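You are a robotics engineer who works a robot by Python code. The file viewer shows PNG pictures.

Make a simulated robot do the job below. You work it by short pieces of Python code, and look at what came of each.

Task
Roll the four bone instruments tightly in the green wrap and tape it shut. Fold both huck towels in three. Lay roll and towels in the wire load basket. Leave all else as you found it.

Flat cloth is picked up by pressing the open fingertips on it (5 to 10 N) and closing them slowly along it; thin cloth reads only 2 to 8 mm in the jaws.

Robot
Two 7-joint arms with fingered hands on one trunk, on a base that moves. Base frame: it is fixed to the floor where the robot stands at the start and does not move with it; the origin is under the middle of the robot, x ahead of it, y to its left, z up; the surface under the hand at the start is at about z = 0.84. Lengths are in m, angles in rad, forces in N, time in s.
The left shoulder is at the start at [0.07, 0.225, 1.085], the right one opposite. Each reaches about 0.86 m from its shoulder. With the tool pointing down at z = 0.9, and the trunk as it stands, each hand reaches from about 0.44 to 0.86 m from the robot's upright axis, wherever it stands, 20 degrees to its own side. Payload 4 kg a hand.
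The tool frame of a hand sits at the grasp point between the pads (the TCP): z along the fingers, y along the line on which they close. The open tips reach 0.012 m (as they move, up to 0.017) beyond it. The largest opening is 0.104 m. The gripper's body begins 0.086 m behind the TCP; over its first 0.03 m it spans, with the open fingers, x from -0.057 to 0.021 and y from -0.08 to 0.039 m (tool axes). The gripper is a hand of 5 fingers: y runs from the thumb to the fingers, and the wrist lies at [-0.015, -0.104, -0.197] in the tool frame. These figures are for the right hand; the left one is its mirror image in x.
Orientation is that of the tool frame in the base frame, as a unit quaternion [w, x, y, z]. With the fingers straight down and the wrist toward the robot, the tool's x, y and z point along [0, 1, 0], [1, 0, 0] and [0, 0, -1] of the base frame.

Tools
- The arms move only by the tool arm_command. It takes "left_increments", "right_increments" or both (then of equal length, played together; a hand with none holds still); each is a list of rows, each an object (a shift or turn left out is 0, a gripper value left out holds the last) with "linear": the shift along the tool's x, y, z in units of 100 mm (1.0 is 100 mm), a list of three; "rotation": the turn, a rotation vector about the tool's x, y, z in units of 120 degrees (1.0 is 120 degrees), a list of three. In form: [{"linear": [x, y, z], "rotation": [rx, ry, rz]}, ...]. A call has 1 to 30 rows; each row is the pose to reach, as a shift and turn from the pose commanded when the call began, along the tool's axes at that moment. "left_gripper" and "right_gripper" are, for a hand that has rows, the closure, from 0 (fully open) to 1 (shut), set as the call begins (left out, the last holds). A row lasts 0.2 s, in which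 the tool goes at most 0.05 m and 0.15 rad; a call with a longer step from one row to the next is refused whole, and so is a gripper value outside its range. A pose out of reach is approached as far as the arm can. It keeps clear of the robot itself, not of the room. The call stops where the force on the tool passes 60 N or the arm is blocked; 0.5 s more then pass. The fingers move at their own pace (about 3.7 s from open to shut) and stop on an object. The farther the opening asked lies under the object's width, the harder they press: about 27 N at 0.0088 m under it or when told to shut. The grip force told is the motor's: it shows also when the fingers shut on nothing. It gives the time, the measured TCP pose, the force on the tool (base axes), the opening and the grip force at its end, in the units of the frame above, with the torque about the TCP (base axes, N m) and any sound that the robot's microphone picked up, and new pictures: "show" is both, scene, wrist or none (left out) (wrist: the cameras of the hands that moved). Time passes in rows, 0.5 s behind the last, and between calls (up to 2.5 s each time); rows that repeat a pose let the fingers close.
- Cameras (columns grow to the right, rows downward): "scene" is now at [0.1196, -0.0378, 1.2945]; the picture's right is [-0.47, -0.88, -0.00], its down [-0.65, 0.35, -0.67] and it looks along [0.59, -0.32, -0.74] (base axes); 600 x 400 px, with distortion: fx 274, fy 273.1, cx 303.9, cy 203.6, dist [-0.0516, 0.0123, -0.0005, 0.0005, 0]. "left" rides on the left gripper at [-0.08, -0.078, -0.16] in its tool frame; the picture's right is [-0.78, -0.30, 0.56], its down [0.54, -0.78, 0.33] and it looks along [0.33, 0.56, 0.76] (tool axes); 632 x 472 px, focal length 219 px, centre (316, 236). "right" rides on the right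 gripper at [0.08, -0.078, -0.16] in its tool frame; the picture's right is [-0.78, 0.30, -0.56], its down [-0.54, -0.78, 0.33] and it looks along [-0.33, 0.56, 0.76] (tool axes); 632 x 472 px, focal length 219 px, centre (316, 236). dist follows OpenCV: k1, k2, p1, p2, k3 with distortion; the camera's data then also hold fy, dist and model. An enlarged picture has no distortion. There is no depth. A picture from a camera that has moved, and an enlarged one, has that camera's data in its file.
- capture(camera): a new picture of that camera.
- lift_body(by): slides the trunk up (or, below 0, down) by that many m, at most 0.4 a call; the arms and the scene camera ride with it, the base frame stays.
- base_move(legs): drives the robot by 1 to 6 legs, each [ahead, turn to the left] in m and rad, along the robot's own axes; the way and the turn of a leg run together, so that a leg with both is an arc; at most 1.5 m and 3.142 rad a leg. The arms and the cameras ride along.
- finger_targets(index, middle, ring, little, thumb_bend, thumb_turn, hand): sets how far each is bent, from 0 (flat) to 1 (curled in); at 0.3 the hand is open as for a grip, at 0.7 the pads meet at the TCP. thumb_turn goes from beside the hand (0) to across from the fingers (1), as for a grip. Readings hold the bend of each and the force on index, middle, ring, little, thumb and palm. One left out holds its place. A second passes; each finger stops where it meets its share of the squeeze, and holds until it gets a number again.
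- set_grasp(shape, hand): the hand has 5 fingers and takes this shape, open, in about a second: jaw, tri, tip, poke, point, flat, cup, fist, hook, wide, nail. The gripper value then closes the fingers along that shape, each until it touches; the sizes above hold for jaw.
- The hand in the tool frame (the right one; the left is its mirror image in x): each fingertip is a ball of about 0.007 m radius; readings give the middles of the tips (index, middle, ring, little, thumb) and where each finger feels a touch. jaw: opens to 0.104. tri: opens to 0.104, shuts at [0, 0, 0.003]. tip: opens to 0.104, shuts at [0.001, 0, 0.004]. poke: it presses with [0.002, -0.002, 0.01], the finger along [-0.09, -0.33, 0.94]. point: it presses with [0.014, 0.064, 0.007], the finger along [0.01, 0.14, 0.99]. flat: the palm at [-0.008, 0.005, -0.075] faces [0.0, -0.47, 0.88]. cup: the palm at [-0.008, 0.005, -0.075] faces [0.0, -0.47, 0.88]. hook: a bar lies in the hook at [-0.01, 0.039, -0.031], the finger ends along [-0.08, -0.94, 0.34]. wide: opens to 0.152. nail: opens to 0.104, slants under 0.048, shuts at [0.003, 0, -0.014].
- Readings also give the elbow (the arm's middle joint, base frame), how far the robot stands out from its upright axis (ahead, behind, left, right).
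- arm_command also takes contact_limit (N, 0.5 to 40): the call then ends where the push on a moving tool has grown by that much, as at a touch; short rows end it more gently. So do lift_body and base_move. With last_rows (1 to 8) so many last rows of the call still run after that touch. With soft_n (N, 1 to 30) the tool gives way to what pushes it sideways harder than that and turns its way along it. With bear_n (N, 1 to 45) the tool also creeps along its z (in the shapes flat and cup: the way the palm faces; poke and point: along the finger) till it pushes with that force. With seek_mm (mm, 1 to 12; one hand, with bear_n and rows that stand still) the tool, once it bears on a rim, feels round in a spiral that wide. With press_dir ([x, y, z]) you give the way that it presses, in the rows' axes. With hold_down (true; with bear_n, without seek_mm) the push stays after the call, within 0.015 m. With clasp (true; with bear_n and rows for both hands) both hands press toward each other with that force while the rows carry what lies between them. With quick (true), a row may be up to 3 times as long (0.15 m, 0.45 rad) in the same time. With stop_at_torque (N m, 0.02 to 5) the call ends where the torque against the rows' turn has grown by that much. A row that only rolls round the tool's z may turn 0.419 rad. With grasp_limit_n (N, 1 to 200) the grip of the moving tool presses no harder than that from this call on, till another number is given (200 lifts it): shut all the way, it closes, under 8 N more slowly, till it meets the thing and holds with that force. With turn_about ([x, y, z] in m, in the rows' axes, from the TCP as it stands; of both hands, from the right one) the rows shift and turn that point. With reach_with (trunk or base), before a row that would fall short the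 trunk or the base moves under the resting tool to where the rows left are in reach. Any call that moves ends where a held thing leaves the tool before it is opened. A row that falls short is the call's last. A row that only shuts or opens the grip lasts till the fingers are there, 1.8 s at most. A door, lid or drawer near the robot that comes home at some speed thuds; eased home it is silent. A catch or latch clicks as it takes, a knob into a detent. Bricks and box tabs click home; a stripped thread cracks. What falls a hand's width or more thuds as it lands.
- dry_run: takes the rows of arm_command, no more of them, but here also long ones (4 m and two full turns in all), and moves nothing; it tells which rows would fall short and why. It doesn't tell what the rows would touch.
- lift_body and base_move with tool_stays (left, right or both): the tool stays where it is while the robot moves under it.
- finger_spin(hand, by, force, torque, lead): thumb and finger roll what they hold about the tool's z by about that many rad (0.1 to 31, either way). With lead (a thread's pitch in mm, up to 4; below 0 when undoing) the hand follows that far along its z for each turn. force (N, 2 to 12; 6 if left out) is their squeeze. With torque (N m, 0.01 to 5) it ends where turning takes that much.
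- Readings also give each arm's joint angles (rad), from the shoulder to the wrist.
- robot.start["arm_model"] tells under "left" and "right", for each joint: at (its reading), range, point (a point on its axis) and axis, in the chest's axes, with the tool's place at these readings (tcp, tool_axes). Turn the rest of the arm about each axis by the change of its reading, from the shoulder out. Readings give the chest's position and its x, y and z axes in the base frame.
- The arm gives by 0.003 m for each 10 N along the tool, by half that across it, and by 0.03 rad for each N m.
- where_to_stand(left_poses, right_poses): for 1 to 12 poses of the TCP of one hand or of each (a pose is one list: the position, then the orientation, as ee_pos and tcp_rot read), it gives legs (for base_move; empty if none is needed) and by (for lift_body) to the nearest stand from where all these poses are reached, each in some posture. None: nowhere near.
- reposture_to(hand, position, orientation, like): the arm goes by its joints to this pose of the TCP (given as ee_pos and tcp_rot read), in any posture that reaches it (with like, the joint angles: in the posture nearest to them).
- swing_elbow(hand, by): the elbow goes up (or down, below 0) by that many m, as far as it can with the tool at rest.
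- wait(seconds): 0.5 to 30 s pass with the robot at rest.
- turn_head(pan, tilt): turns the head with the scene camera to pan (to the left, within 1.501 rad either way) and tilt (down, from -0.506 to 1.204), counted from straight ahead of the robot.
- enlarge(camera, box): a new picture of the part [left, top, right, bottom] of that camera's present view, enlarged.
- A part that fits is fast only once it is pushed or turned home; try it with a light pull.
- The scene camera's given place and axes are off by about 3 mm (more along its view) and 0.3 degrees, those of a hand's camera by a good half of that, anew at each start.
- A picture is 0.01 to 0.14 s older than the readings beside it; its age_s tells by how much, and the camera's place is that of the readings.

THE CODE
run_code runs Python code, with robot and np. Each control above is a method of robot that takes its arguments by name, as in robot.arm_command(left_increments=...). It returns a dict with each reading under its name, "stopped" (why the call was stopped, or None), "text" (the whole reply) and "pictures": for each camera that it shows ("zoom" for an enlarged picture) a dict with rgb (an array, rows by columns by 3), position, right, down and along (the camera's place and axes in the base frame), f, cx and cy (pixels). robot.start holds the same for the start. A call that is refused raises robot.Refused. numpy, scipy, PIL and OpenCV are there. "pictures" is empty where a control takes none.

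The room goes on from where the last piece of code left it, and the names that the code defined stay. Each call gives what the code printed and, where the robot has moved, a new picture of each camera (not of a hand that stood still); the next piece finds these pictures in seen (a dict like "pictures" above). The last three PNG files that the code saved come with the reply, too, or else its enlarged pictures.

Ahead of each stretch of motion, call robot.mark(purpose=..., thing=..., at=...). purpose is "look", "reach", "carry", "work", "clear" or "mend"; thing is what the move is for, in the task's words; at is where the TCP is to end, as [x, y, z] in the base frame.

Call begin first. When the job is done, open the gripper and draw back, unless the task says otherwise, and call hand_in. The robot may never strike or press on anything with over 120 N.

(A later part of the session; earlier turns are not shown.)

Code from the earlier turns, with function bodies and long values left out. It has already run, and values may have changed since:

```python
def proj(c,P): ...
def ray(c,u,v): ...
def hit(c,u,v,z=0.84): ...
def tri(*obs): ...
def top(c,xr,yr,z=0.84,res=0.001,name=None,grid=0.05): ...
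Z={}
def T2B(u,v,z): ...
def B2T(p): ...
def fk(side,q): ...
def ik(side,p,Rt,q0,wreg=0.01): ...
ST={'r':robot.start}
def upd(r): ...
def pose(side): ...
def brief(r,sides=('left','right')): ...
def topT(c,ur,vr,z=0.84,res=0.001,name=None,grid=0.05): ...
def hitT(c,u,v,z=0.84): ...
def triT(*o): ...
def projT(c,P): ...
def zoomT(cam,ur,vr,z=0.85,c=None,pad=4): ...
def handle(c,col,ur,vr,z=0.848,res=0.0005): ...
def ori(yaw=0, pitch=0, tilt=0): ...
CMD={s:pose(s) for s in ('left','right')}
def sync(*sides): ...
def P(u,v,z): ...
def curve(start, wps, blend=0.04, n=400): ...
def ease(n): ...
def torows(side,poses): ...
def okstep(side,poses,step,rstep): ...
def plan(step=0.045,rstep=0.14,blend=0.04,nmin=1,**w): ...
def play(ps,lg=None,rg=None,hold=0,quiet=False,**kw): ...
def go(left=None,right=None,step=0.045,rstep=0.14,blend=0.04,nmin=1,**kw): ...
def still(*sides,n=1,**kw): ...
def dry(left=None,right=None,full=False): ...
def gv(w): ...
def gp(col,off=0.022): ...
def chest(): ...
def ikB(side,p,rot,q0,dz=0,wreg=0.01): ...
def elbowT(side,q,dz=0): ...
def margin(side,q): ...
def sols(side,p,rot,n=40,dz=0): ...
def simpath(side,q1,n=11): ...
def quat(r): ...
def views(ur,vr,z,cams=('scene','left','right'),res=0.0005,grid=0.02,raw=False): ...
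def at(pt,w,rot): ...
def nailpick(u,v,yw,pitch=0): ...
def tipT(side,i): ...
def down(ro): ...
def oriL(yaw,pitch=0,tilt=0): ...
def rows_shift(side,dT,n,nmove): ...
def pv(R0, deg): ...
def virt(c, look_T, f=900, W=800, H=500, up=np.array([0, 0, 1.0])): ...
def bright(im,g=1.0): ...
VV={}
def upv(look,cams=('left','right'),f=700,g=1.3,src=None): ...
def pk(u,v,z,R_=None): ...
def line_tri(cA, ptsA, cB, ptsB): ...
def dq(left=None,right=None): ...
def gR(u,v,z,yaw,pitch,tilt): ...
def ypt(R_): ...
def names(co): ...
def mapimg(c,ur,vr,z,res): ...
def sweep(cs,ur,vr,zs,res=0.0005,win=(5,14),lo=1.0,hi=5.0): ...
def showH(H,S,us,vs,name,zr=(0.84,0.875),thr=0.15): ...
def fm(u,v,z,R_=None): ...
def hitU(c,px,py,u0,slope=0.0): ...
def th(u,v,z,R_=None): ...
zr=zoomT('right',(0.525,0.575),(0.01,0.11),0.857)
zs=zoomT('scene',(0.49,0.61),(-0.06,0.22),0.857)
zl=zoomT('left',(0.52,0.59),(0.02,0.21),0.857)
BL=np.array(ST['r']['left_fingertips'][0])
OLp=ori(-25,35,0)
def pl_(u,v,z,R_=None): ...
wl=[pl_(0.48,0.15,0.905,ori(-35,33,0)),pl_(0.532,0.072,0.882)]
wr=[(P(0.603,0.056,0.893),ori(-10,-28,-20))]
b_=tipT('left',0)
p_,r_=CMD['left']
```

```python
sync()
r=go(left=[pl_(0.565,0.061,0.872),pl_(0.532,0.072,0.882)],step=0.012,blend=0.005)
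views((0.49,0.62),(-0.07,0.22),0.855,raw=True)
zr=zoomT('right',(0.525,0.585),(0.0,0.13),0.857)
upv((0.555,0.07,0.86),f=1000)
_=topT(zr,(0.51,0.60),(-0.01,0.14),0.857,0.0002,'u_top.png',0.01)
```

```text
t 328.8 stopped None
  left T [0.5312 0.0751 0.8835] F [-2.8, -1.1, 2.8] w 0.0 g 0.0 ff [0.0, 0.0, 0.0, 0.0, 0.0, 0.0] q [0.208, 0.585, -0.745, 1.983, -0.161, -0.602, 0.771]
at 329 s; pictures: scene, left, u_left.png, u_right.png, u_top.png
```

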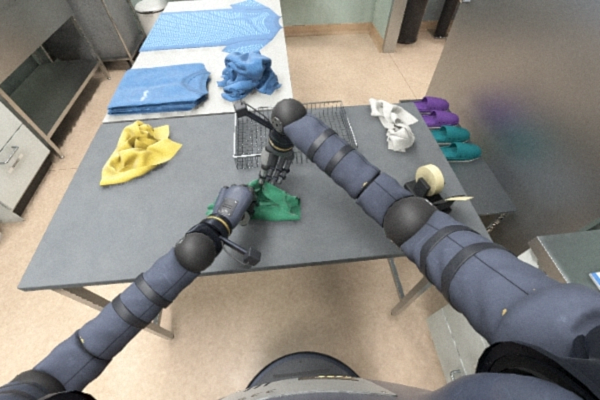

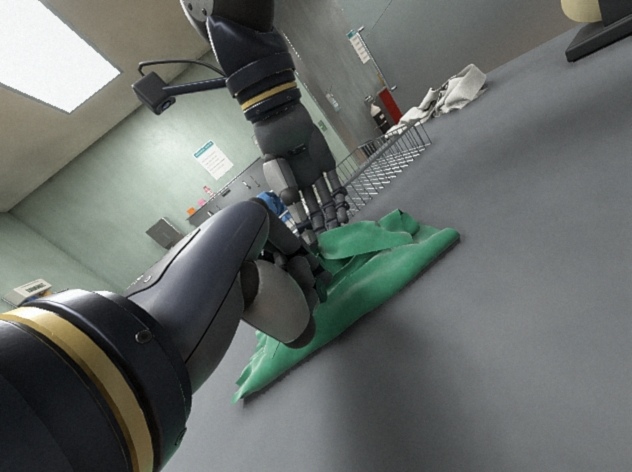

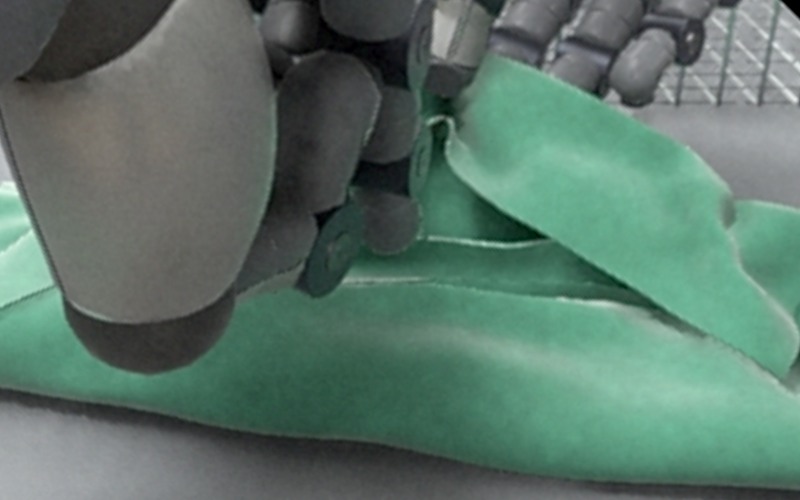

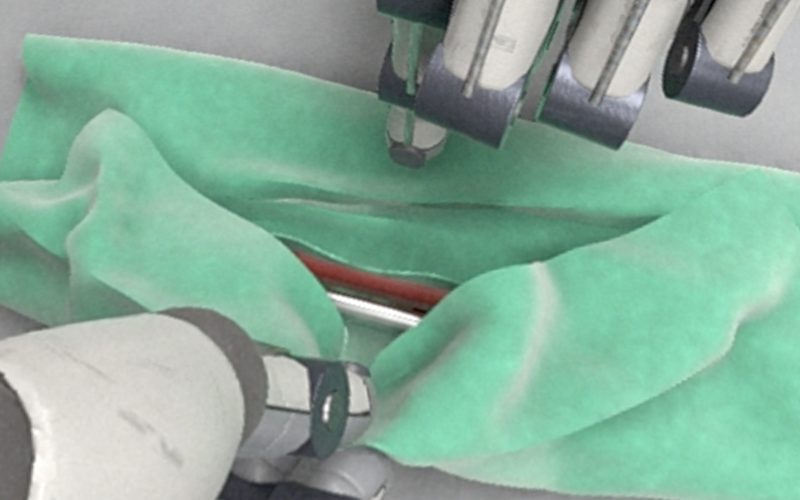

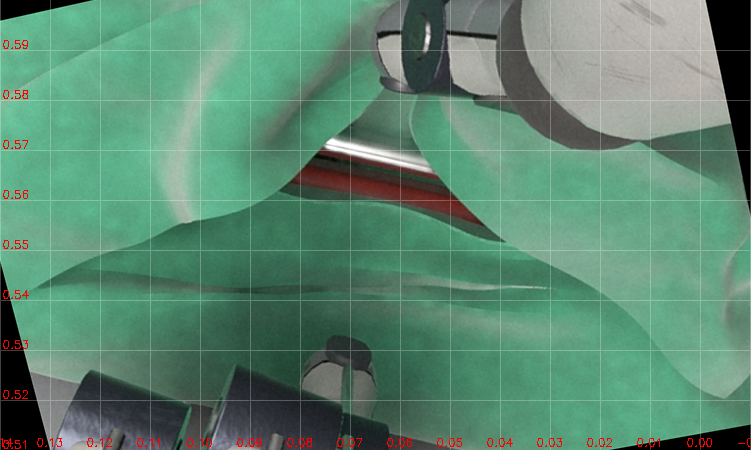

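```python
robot.mark(purpose="work", thing="inner flap of the green wrap", at=[float(x) for x in pl_(0.574,0.061,0.863)[0]])
r=go(left=[pl_(0.546,0.068,0.873),pl_(0.5495,0.067,0.8635)],step=0.005,blend=0.004,contact_limit=7)
r=still('left',n=3,bear_n=8,press_dir=down(OLp))
b_=tipT('left',0); print(np.round(b_,4),ST['r'].get('left_touch'))
p_,r_=CMD['left']; print(np.round(B2T(p_),4))
sync(); p_,r_=CMD['left']
r=go(left=[(p_+P(0.022,-0.004,-0.001),r_)],step=0.004,bear_n=6,press_dir=down(OLp))
print(np.round(tipT('left',0),4),ST['r'].get('left_touch'))
views((0.49,0.62),(-0.07,0.22),0.855,raw=True)
upv((0.555,0.07,0.86),f=1000)
_=topT(Z['right'],(0.46,0.64),(-0.07,0.23),0.857,0.0005,'u_top.png',0.02)
```

```text
t 330.5 stopped None
  left T [0.5494 0.0704 0.8653] F [-2.5, -0.2, -0.2] w 0.0 g 0.1 ff [0.1, 0.1, 0.0, 0.0, 0.0, 0.0] q [0.234, 0.539, -0.752, 1.878, -0.169, -0.543, 0.764]
t 331.6 stopped None
  left T [0.5488 0.0696 0.8607] F [-2.8, 0.7, 7.1] w 0.0 g 0.1 ff [0.2, 0.1, 0.0, 0.0, 0.0, 0.1] q [0.222, 0.531, -0.745, 1.862, -0.187, -0.52, 0.768]
[0.5518 0.0665 0.8589] None
[0.5488 0.0696 0.8607]
t 333.3 stopped None
  left T [0.5702 0.0659 0.8573] F [-1.2, -0.8, 5.4] w 0.0 g 0.1 ff [0.2, 0.0, 0.0, 0.0, 0.0, 0.0] q [0.278, 0.503, -0.761, 1.785, -0.159, -0.497, 0.756]
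[0.5716 0.0628 0.8558] None
at 333 s; pictures: scene, left, u_left.png, u_right.png, u_top.png
```

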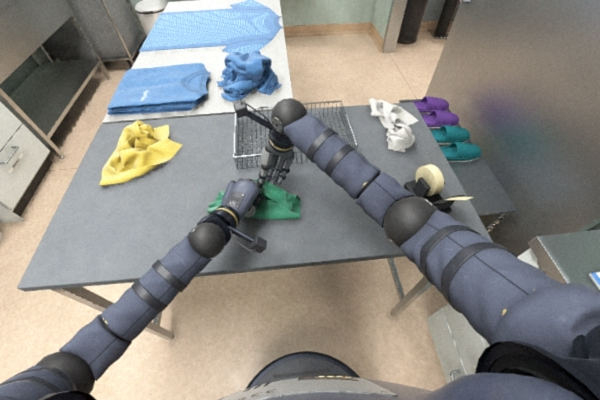

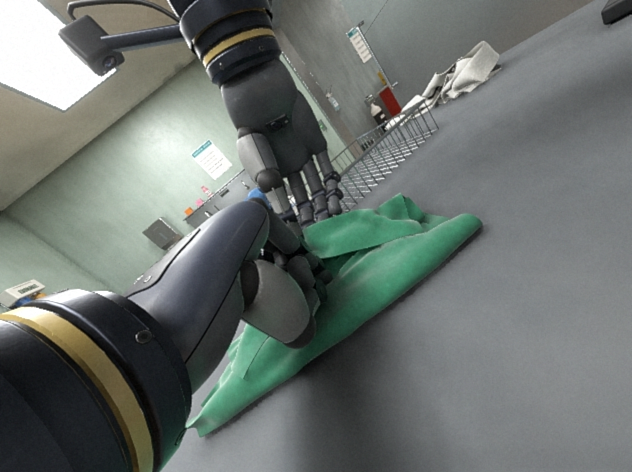

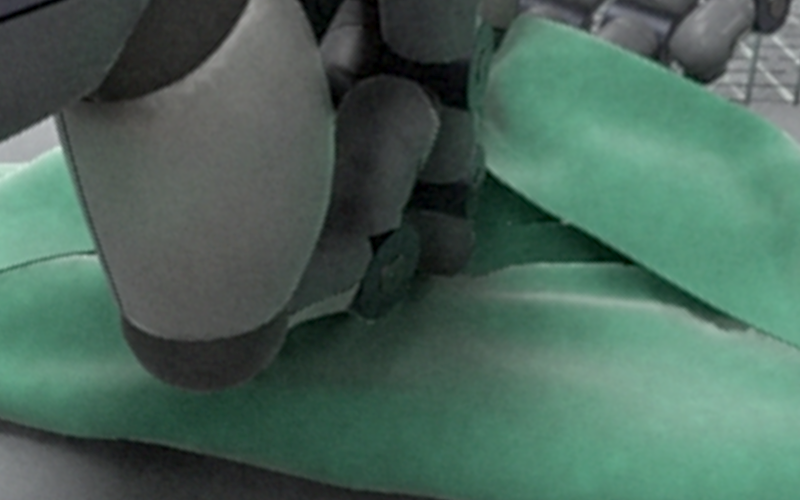

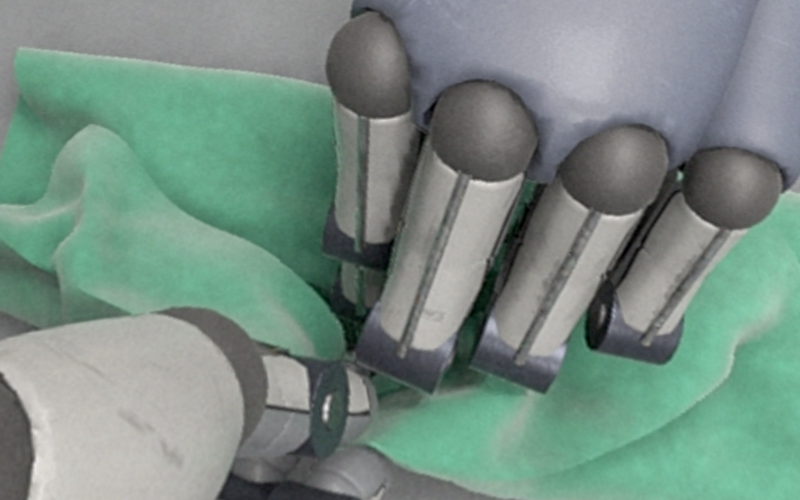

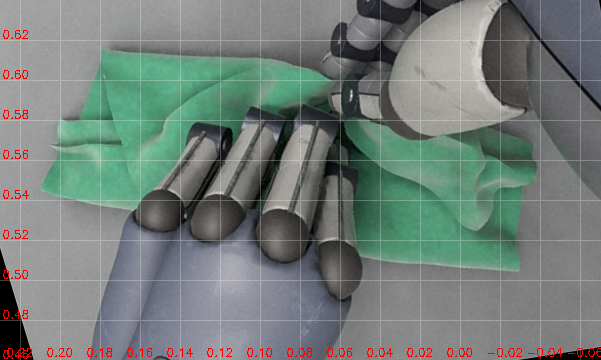

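```python
sync()
robot.mark(purpose="clear", thing="inner flap of the green wrap", at=[float(x) for x in pl_(0.50,0.12,0.90)[0]])
r=go(left=[pl_(0.568,0.063,0.872),pl_(0.535,0.075,0.885),pl_(0.50,0.12,0.90)],step=0.014,blend=0.008)
views((0.49,0.62),(-0.07,0.22),0.855,raw=True)
zr=zoomT('right',(0.525,0.60),(0.0,0.13),0.857)
upv((0.56,0.07,0.86),cams=('left',),f=800)
_=topT(zr,(0.51,0.61),(-0.01,0.14),0.855,0.0002,'u_top.png',0.01)
_=topT(Z['right'],(0.48,0.64),(-0.07,0.23),0.855,0.0005,'u_top2.png',0.02)
```

```text
t 335.7 stopped None
  left T [0.4998 0.1231 0.9019] F [-3.3, 0.3, 0.8] w 0.0 g 0.1 ff [0.0, 0.0, 0.0, 0.1, 0.0, 0.1] q [0.087, 0.752, -0.646, 2.129, -0.108, -0.569, 0.798]
at 336 s; pictures: scene, left, u_left.png, u_top.png, u_top2.png
```

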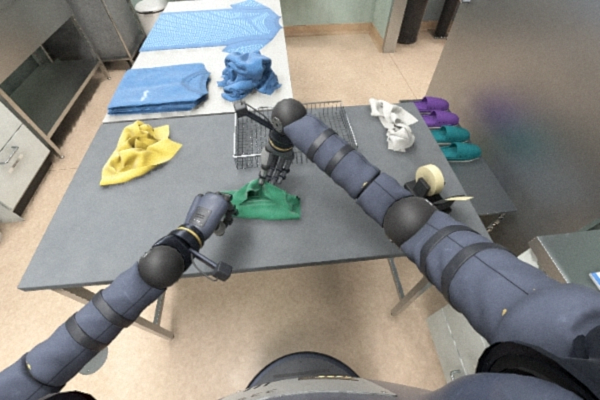

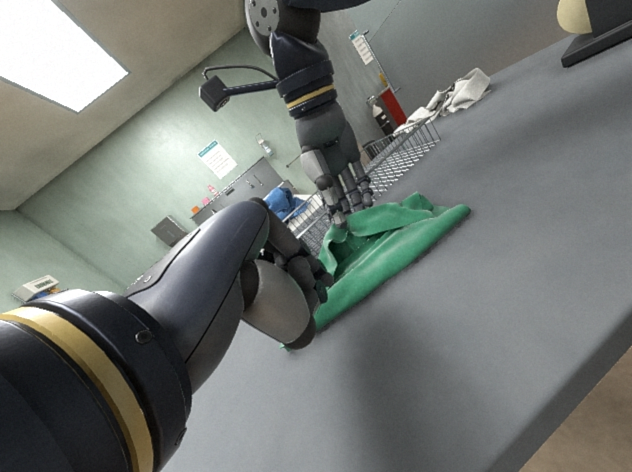

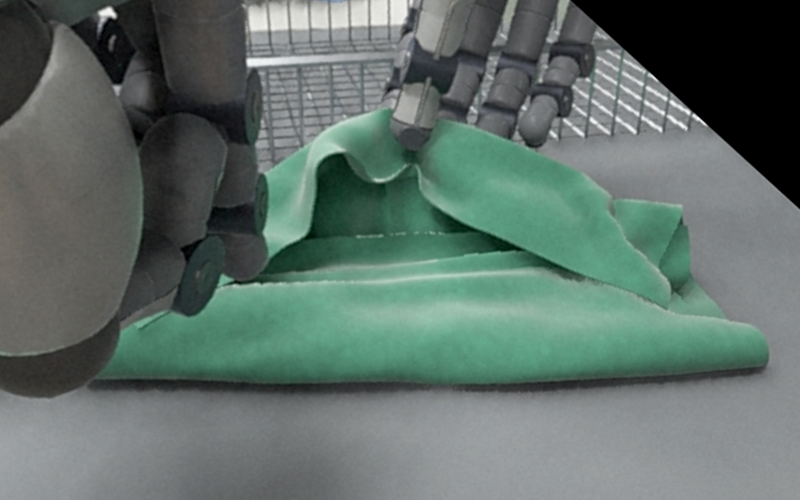

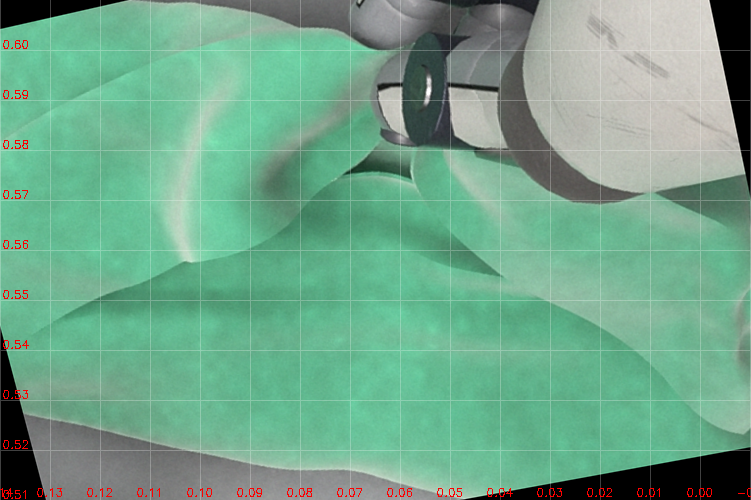

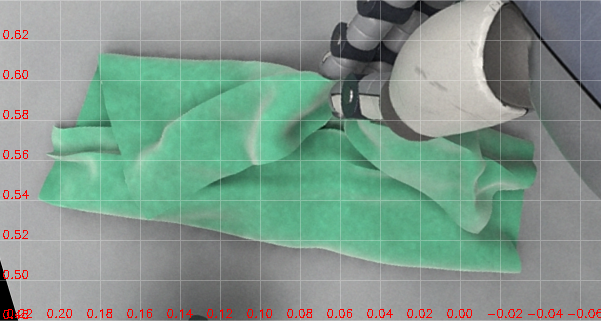

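```python
sync()
robot.mark(purpose="work", thing="fold the green wrap over the instruments", at=[float(x) for x in P(0.528,0.071,0.878)])
wl=[pl_(0.485,0.21,0.905)]
wr=[(P(0.578,0.061,0.901),ori(-11,-12,-15)),(P(0.55,0.067,0.893),ori(-12,3,-10)),(P(0.528,0.071,0.879),ori(-12,14,-8))]
r=go(left=wl,right=wr,step=0.012,blend=0.015)
views((0.47,0.62),(-0.07,0.22),0.855,raw=True)
upv((0.54,0.08,0.86),f=800)
_=topT(Z['right'],(0.46,0.64),(-0.07,0.23),0.855,0.0005,'u_top.png',0.02)
```

```text
t 338.2 stopped None
  left T [0.4849 0.2134 0.9067] F [-3.1, -1.4, 2.8] w 0.0 g 0.0 ff [0.0, 0.0, 0.1, 0.1, 0.0, 0.0] q [-0.106, 1.014, -0.445, 2.14, -0.079, -0.344, 0.944]
  right T [0.5282 0.0721 0.8797] F [-0.5, -1.2, -1.5] w 0.0 g 13.2 ff [0.0, 0.0, 0.0, 0.0, 0.0, 0.0] q [0.728, 0.087, -1.271, 1.662, -0.15, -1.576, 1.496]
at 338 s; pictures: scene, right, left, u_left.png, u_right.png, u_top.png
```

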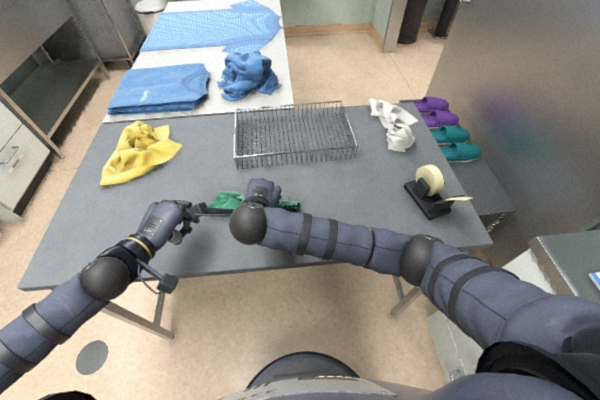

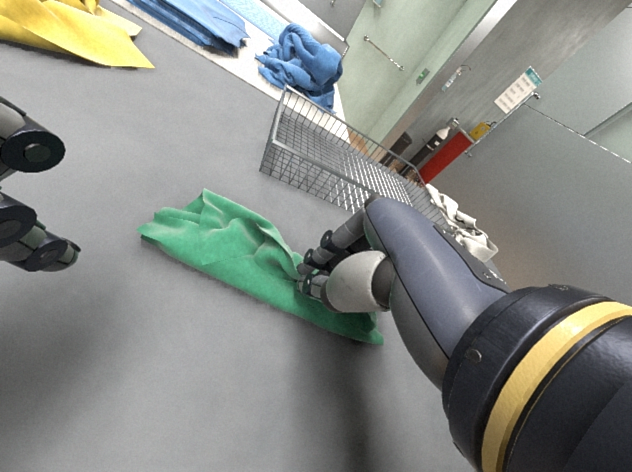

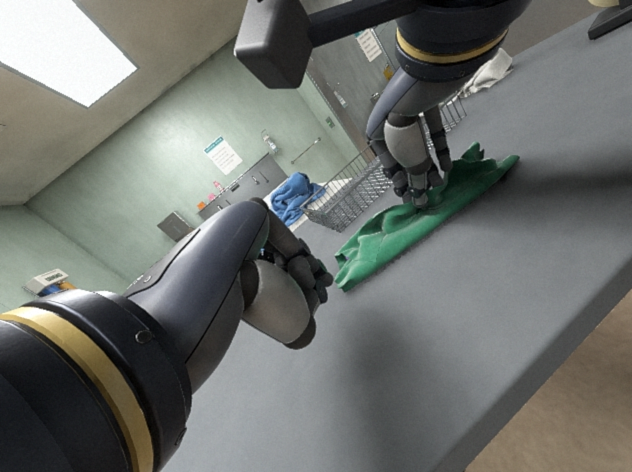

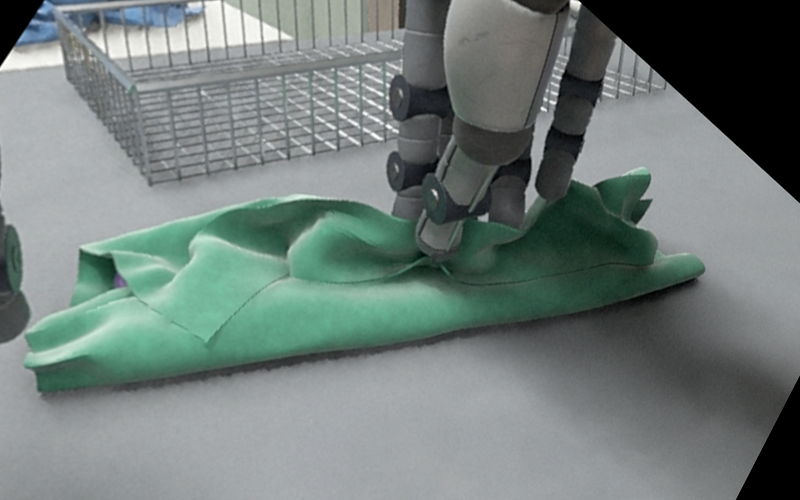

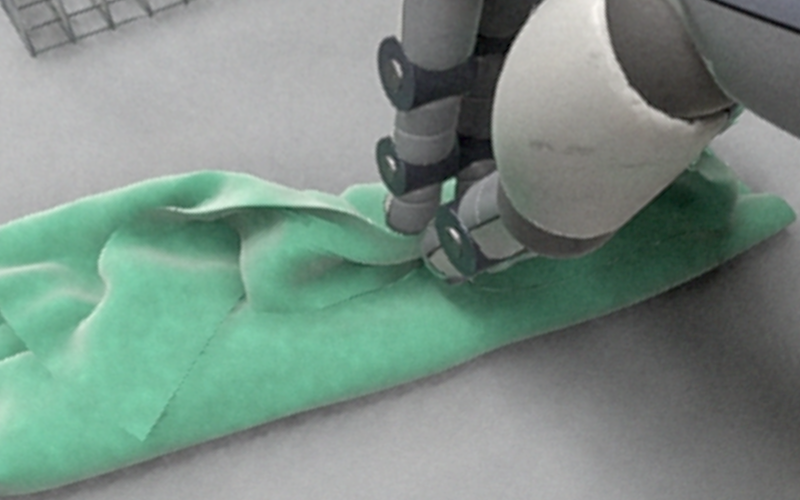

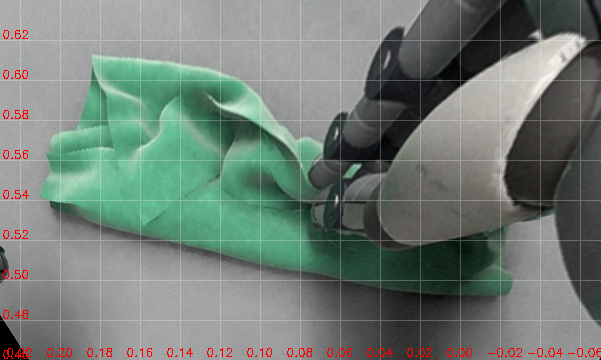

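```python
sync()
robot.mark(purpose="clear", thing="top layer of the green wrap", at=[float(x) for x in P(0.50,0.04,0.915)])
r=go(right=[(P(0.520,0.072,0.869),ori(-12,14,-6))],step=0.005)
r=go(right=[(P(0.508,0.074,0.868),ori(-12,12,-6))],step=0.002,rg=gv(0.026))
r=go(right=[(P(0.503,0.074,0.895),ori(-12,14,-8)),(P(0.50,0.02,0.915),ori(-8,25,-15))],step=0.02,blend=0.01)
views((0.47,0.62),(-0.07,0.22),0.855,raw=True)
upv((0.54,0.08,0.86),f=800)
_=topT(Z['scene'],(0.46,0.64),(-0.07,0.23),0.855,0.0005,'u_top.png',0.02)
```

```text
t 339.1 stopped None
  right T [0.5202 0.0717 0.8687] F [0.1, -0.1, 2.2] w 0.0 g 13.3 ff [0.0, 0.0, 0.0, 0.1, 0.0, 0.0] q [0.717, 0.07, -1.297, 1.639, -0.175, -1.607, 1.491]
t 341.0 stopped None
  right T [0.5082 0.0737 0.8678] F [-2.0, -0.9, -1.0] w 0.0272 g 0.1 ff [0.0, 0.0, 0.0, 0.1, 0.0, 0.1] q [0.702, 0.066, -1.283, 1.665, -0.148, -1.634, 1.478]
t 342.7 stopped None
  right T [0.4998 0.0199 0.9148] F [-1.6, 1.1, 0.3] w 0.0272 g 0.1 ff [0.1, 0.1, 0.0, 0.0, 0.0, 0.0] q [0.682, 0.36, -1.34, 2.011, -0.311, -1.487, 1.566]
at 343 s; pictures: scene, right, u_left.png, u_right.png, u_top.png
```

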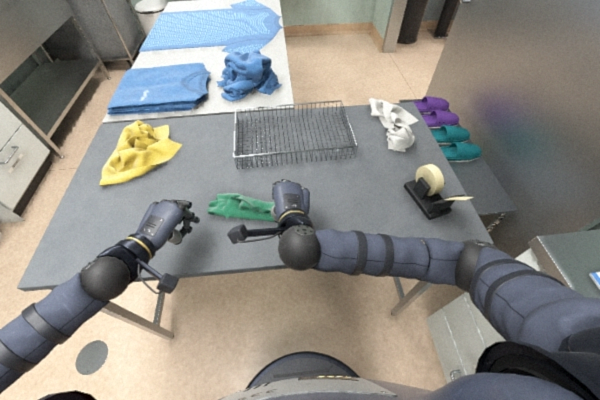

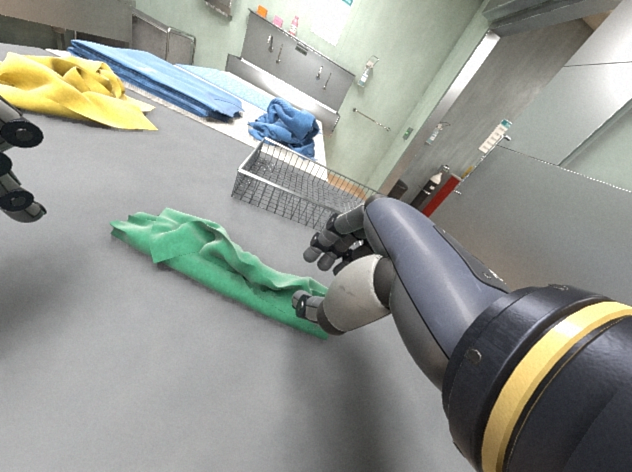

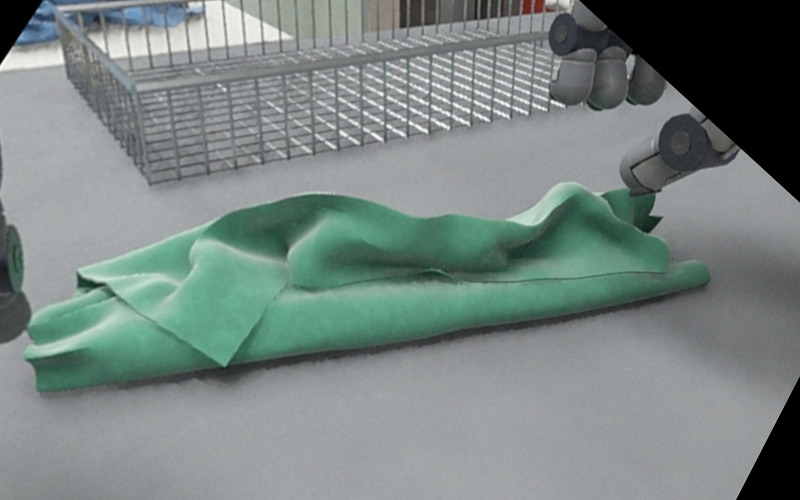

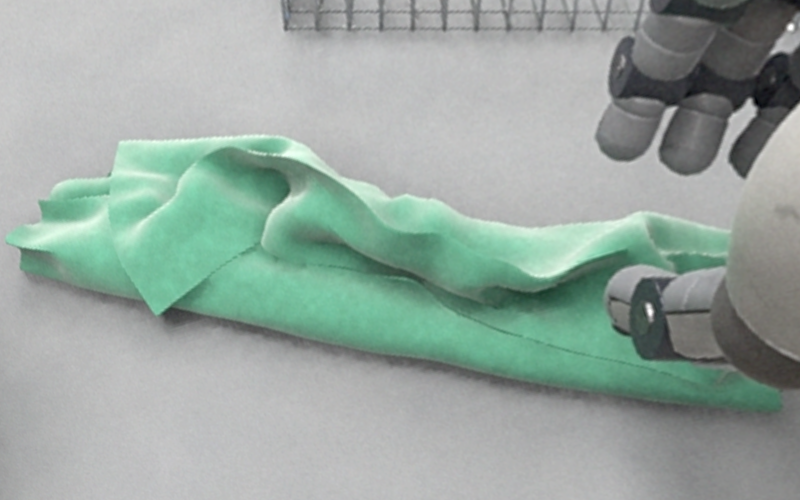

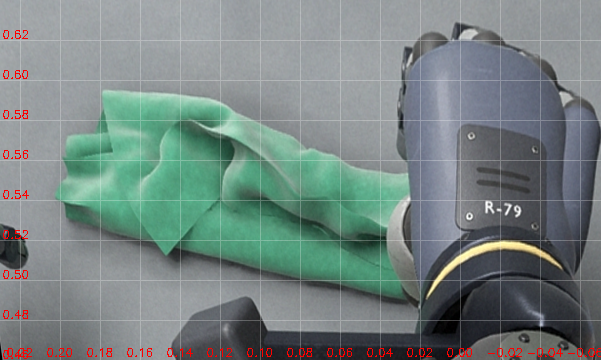

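```python
print('left corner',np.round(triT((VV['left'],227,366),(VV['right'],158,315)),4))
for z_ in (0.85,0.855,0.86): print(z_,'right corner',np.round(hitT(VV['left'],668,271,z_),4),'F right end',np.round(hitT(VV['left'],708,272,z_-0.005),4))
print('edge bump',np.round(triT((VV['left'],437,270),(VV['right'],415,279)),4))
print('ridge top',np.round(triT((VV['left'],567,183),(VV['right'],640,212)),4))
zr=zoomT('right',(0.48,0.56),(-0.06,0.05),0.855); zl=zoomT('left',(0.48,0.57),(-0.06,0.05),0.855)
upv((0.52,0.0,0.855),f=1600,src={'left':zl,'right':zr})
```

```text
Traceback (most recent call last):
  File "code142", line 1, in <module>
    print('left corner',np.round(triT((VV['left'],227,366),(VV['right'],158,315)),4))
                        ~~~~~~~~^^^^^^^^^^^^^^^^^^^^^^^^^^^^^^^^^^^^^^^^^^^^^^^^^^^^
ValueError: setting an array element with a sequence. The requested array has an inhomogeneous shape after 1 dimensions. The detected shape was (2,) + inhomogeneous part.
at 343 s; pictures: none, as the robot has not moved
```

```python
print('left corner',triT((VV['left'],227,366),(VV['right'],158,315)))
for z_ in (0.85,0.855,0.86): print(z_,'right corner',np.round(hitT(VV['left'],668,271,z_),4),'F right end',np.round(hitT(VV['left'],708,272,z_-0.005),4))
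print('edge bump',triT((VV['left'],437,270),(VV['right'],415,279)))
print('ridge top',triT((VV['left'],567,183),(VV['right'],640,212)))
zr=zoomT('right',(0.48,0.56),(-0.06,0.05),0.855); zl=zoomT('left',(0.48,0.57),(-0.06,0.05),0.855)
upv((0.52,0.0,0.855),f=1600,src={'left':zl,'right':zr})
```

```text
left corner (array([0.5199, 0.1545, 0.8476]), array([0.0018, 0.0018]))
0.85 right corner [ 0.4937 -0.0093  0.85  ] F right end [ 0.4921 -0.0298  0.845 ]
0.855 right corner [ 0.4873 -0.0018  0.855 ] F right end [ 0.4859 -0.0219  0.85  ]
0.86 right corner [0.4809 0.0057 0.86  ] F right end [ 0.4798 -0.0139  0.855 ]
edge bump (array([0.5266, 0.0741, 0.8582]), array([0.0023, 0.0023]))
ridge top (array([0.5413, 0.0054, 0.8734]), array([0.0028, 0.0028]))
at 343 s; pictures: u_left.png, u_right.png
```

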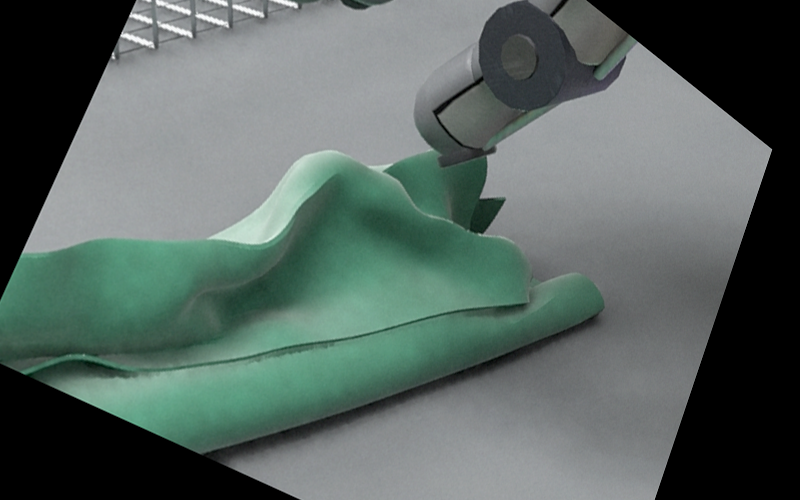

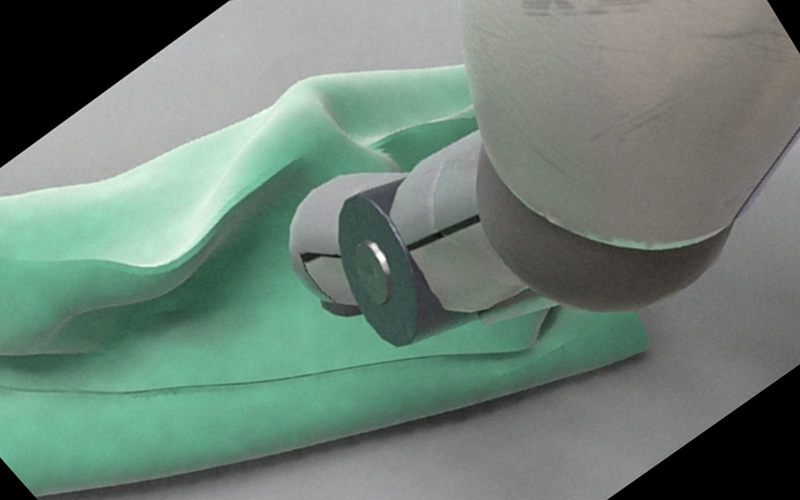

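```python
print(triT((VV['left'],528,302),(VV['right'],535,347)),triT((VV['left'],604,312),(VV['right'],648,348)))
sync()
THB=np.array(ST['r']['right_fingertips'][4])
ORt=ori(15,28,-10); OLt=ori(-30,20,8)
rc=triT((VV['left'],528,302),(VV['right'],535,347))[0]
tr=rc+np.array([0.009,0.008,0])
robot.mark(purpose="work", thing="smooth the top layer of the green wrap", at=[float(x) for x in th(tr[0],tr[1],0.86,ORt)[0]])
wl=[pl_(0.525,0.17,0.885,OLt),pl_(0.531,0.156,0.868,OLt)]
wr=[th(tr[0]-0.003,tr[1],0.885,ORt),th(tr[0],tr[1],0.868,ORt)]
print(dq(wl,wr))
r=go(left=wl,right=wr,step=0.015,blend=0.01)
print(np.round(tipT('left',0),4),[np.round(tipT('right',i),4) for i in range(5)])
views((0.47,0.62),(-0.07,0.22),0.855,raw=True)
upv((0.53,0.08,0.86),f=650)
_=topT(Z['scene'],(0.46,0.64),(-0.07,0.23),0.855,0.0005,'u_top.png',0.02)
```

```text
(array([ 0.498 , -0.0137,  0.8466]), array([0.0007, 0.0007])) (array([ 0.4951, -0.0344,  0.8381]), array([0.0012, 0.0012]))
every row is in reach
t 344.8 stopped None
  left T [0.5319 0.1589 0.8701] F [-2.3, -0.3, 0.4] w 0.0 g 0.1 ff [0.0, 0.1, 0.0, 0.0, 0.1, 0.0] q [0.63, 0.984, -1.101, 1.885, 0.632, -0.424, 0.588]
  right T [ 0.5233 -0.002   0.8808] F [-3.7, 1.5, -0.2] w 0.0272 g 0.1 ff [0.0, 0.1, 0.0, 0.0, 0.0, 0.1] q [0.749, 0.586, -1.407, 1.937, -0.244, -0.939, 1.47]
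[0.529  0.1567 0.8674] [array([0.5402, 0.009 , 0.8876]), array([ 0.5456, -0.0067,  0.8855]), array([ 0.5516, -0.0228,  0.8859]), array([ 0.552 , -0.0404,  0.8957]), array([ 0.5069, -0.0058,  0.8683])]
at 345 s; pictures: scene, right, left, u_left.png, u_right.png, u_top.png
```

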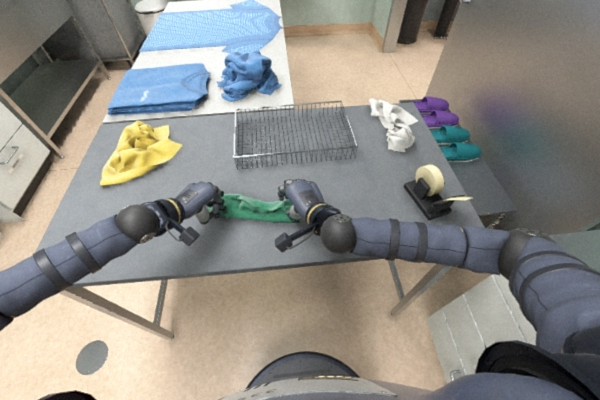

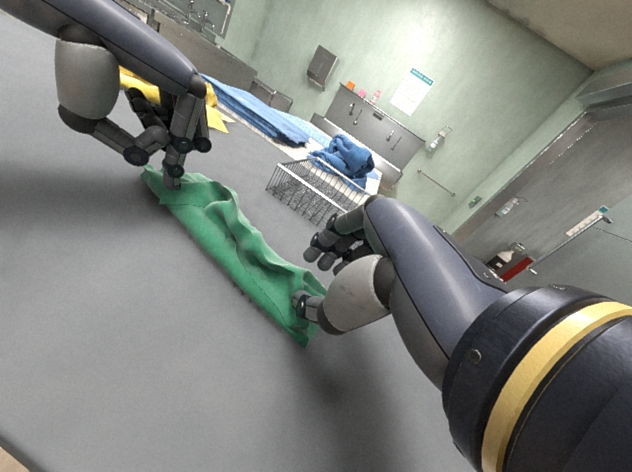

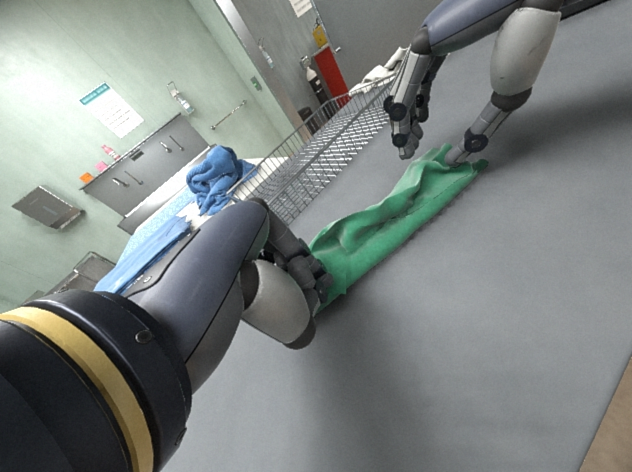

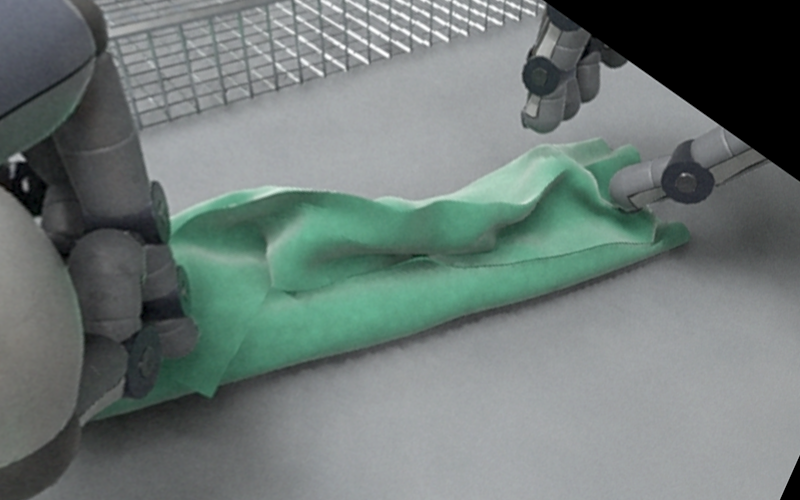

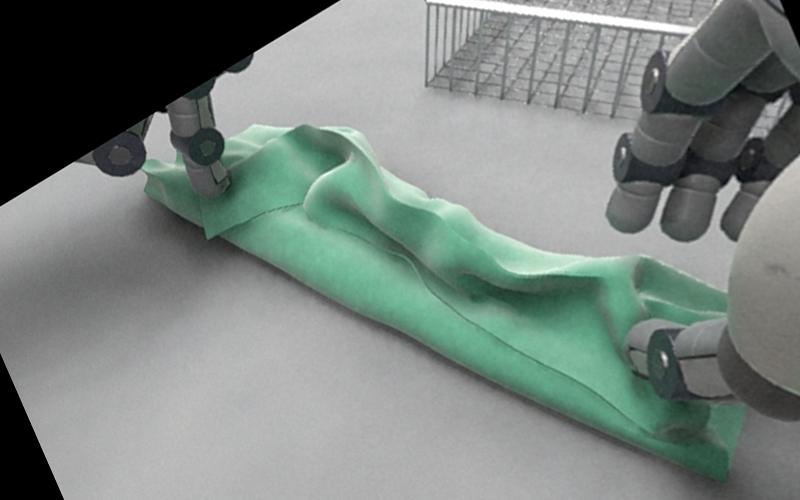

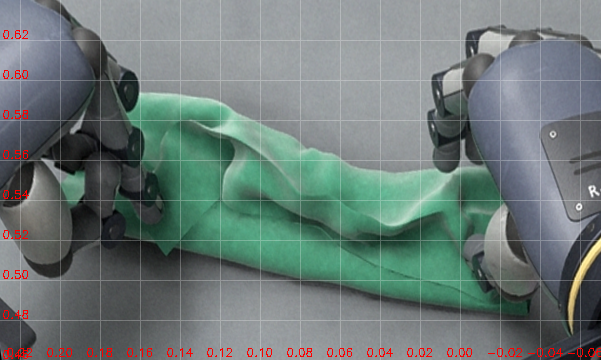

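```python
robot.mark(purpose="work", thing="smooth the top layer of the green wrap", at=[float(x) for x in th(0.474,-0.028,0.85,ORt)[0]])
r=go(left=[pl_(0.526,0.1555,0.857,OLt)],right=[th(0.503,-0.006,0.856,ORt)],step=0.004,contact_limit=8)
def bear2(n=3,N=5,dl=(0,0,0),dr=(0,0,0),nm=None):
    # both hands: shift in the table frame while pressing straight down
    nm=nm or n
    return upd(robot.arm_command(left_increments=rows_shift('left',dl,n,nm),right_increments=rows_shift('right',dr,n,nm),bear_n=N))
print(np.round(tipT('left',0),4),np.round(tipT('right',4),4))
r=go(left=[pl_(0.525,0.1555,0.8525,OLt)],right=[th(0.502,-0.006,0.852,ORt)],step=0.002,contact_limit=8)
print(np.round(tipT('left',0),4),np.round(tipT('right',4),4))
views((0.47,0.62),(-0.07,0.22),0.855,raw=True)
upv((0.52,0.08,0.85),f=650)
```

```text
t 346.1 stopped None
  left T [0.5268 0.1587 0.8594] F [-1.8, 2.6, 1.1] w 0.0 g 0.1 ff [0.0, 0.1, 0.0, 0.1, 0.0, 0.1] q [0.593, 0.977, -1.089, 1.878, 0.597, -0.41, 0.599]
  right T [ 0.5201 -0.0026  0.8691] F [-3.2, 0.4, 2.0] w 0.0272 g 0.1 ff [0.1, 0.1, 0.0, 0.0, 0.0, 0.1] q [0.721, 0.583, -1.407, 1.92, -0.279, -0.923, 1.485]
[0.5239 0.1564 0.8567] [ 0.5036 -0.0064  0.8566]
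t 347.1 stopped None
  left T [0.5263 0.159  0.8552] F [-1.5, 0.7, 2.0] w 0.0 g 0.0 ff [0.0, 0.0, 0.0, 0.0, 0.0, 0.1] q [0.585, 0.974, -1.089, 1.869, 0.59, -0.401, 0.599]
  right T [ 0.5191 -0.0023  0.8647] F [-3.7, -0.3, 2.0] w 0.0272 g 0.1 ff [0.0, 0.0, 0.1, 0.1, 0.0, 0.1] q [0.71, 0.579, -1.407, 1.911, -0.293, -0.916, 1.491]
[0.5234 0.1567 0.8525] [ 0.5026 -0.0061  0.8522]
at 347 s; pictures: scene, right, left, v_right.png, u_left.png, u_right.png
```

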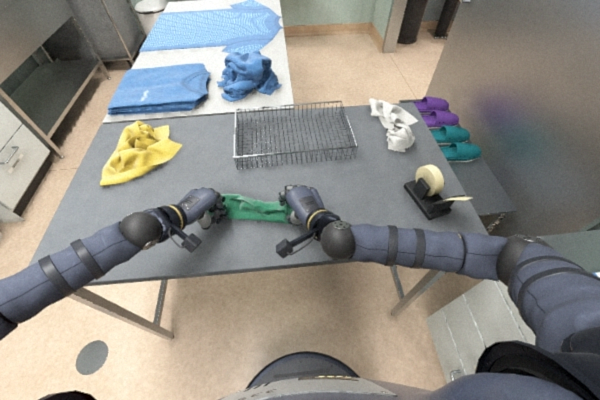

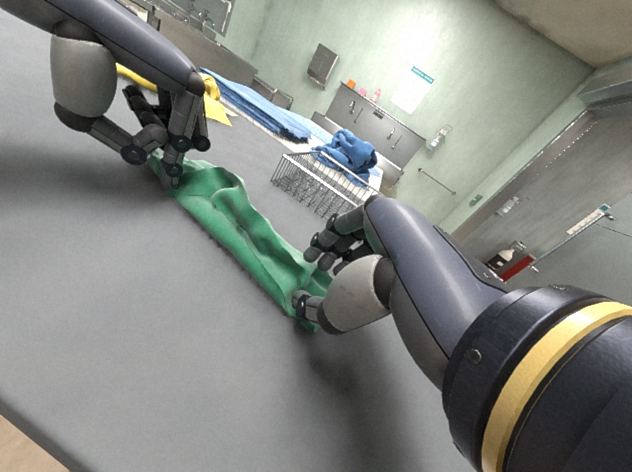

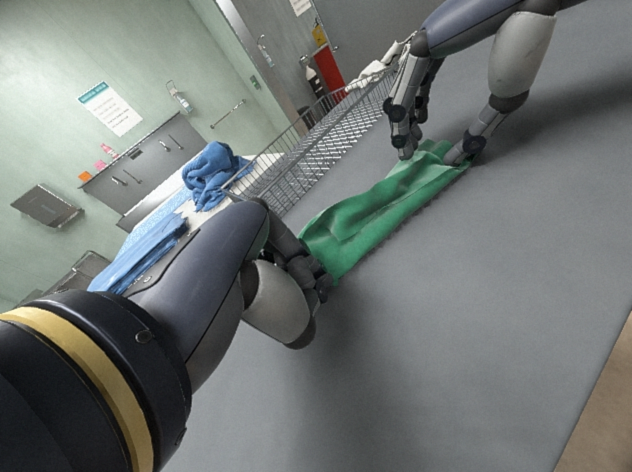

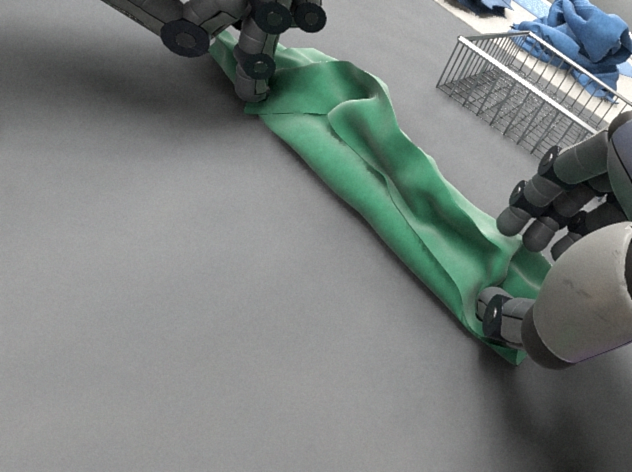

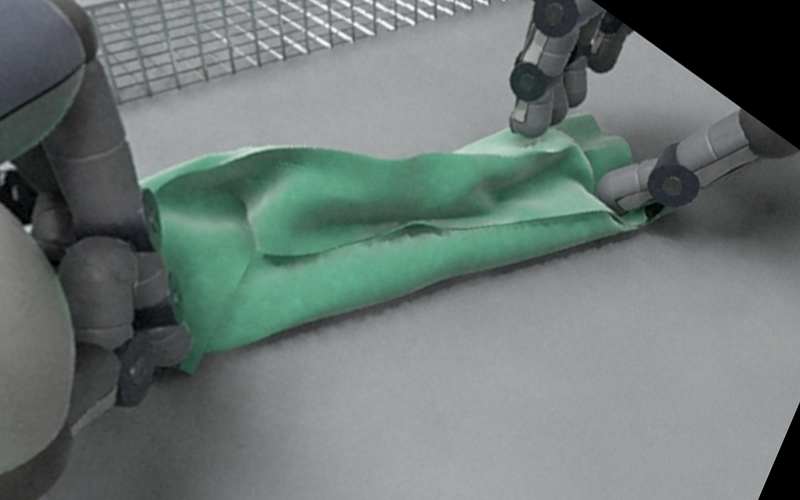

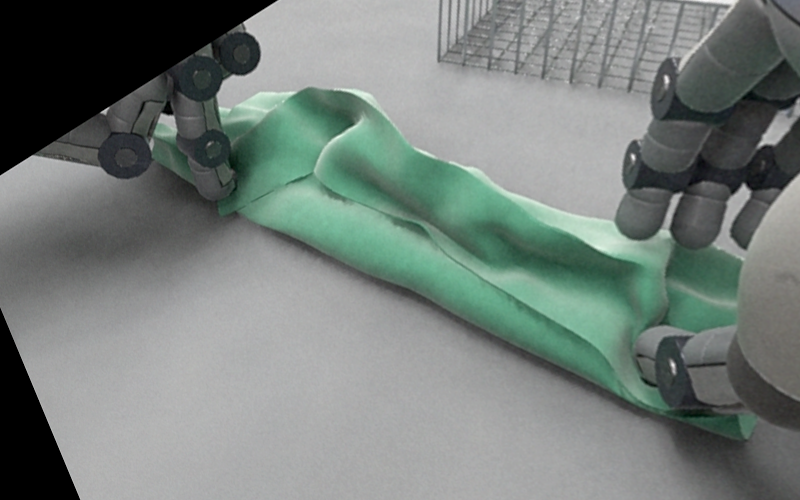

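```python
sync()
pL,rL=CMD['left']; pR,rR=CMD['right']
wl=[(pL+P(-0.013,0.008,-0.002),rL),(pL+P(-0.013,0.036,-0.003),rL)]
wr=[(pR+P(-0.016,-0.004,-0.002),rR),(pR+P(-0.028,-0.019,-0.003),rR)]
r=go(left=wl,right=wr,step=0.004,blend=0.006,bear_n=5)
print(np.round(tipT('left',0),4),np.round(tipT('right',4),4))
views((0.45,0.62),(-0.07,0.22),0.855,raw=True)
upv((0.52,0.08,0.85),f=650)
_=topT(Z['scene'],(0.44,0.62),(-0.07,0.23),0.855,0.0005,'u_top.png',0.02)
```

```text
t 350.2 stopped None
  left T [0.5123 0.1944 0.8491] F [-2.4, -0.5, 5.6] w 0.0 g 0.1 ff [0.5, 0.0, 0.0, 0.0, 0.2, 0.0] q [0.564, 1.073, -1.115, 1.871, 0.635, -0.29, 0.569]
  right T [ 0.4945 -0.0164  0.8601] F [1.1, 1.8, 10.7] w 0.0268 g 0.1 ff [0.0, 0.0, 0.0, 0.0, 0.0, 0.1] q [0.648, 0.637, -1.4, 1.979, -0.36, -0.918, 1.513]
[0.5115 0.1908 0.8468] [ 0.4799 -0.0186  0.8496]
at 350 s; pictures: scene, right, left, u_left.png, u_right.png, u_top.png
```

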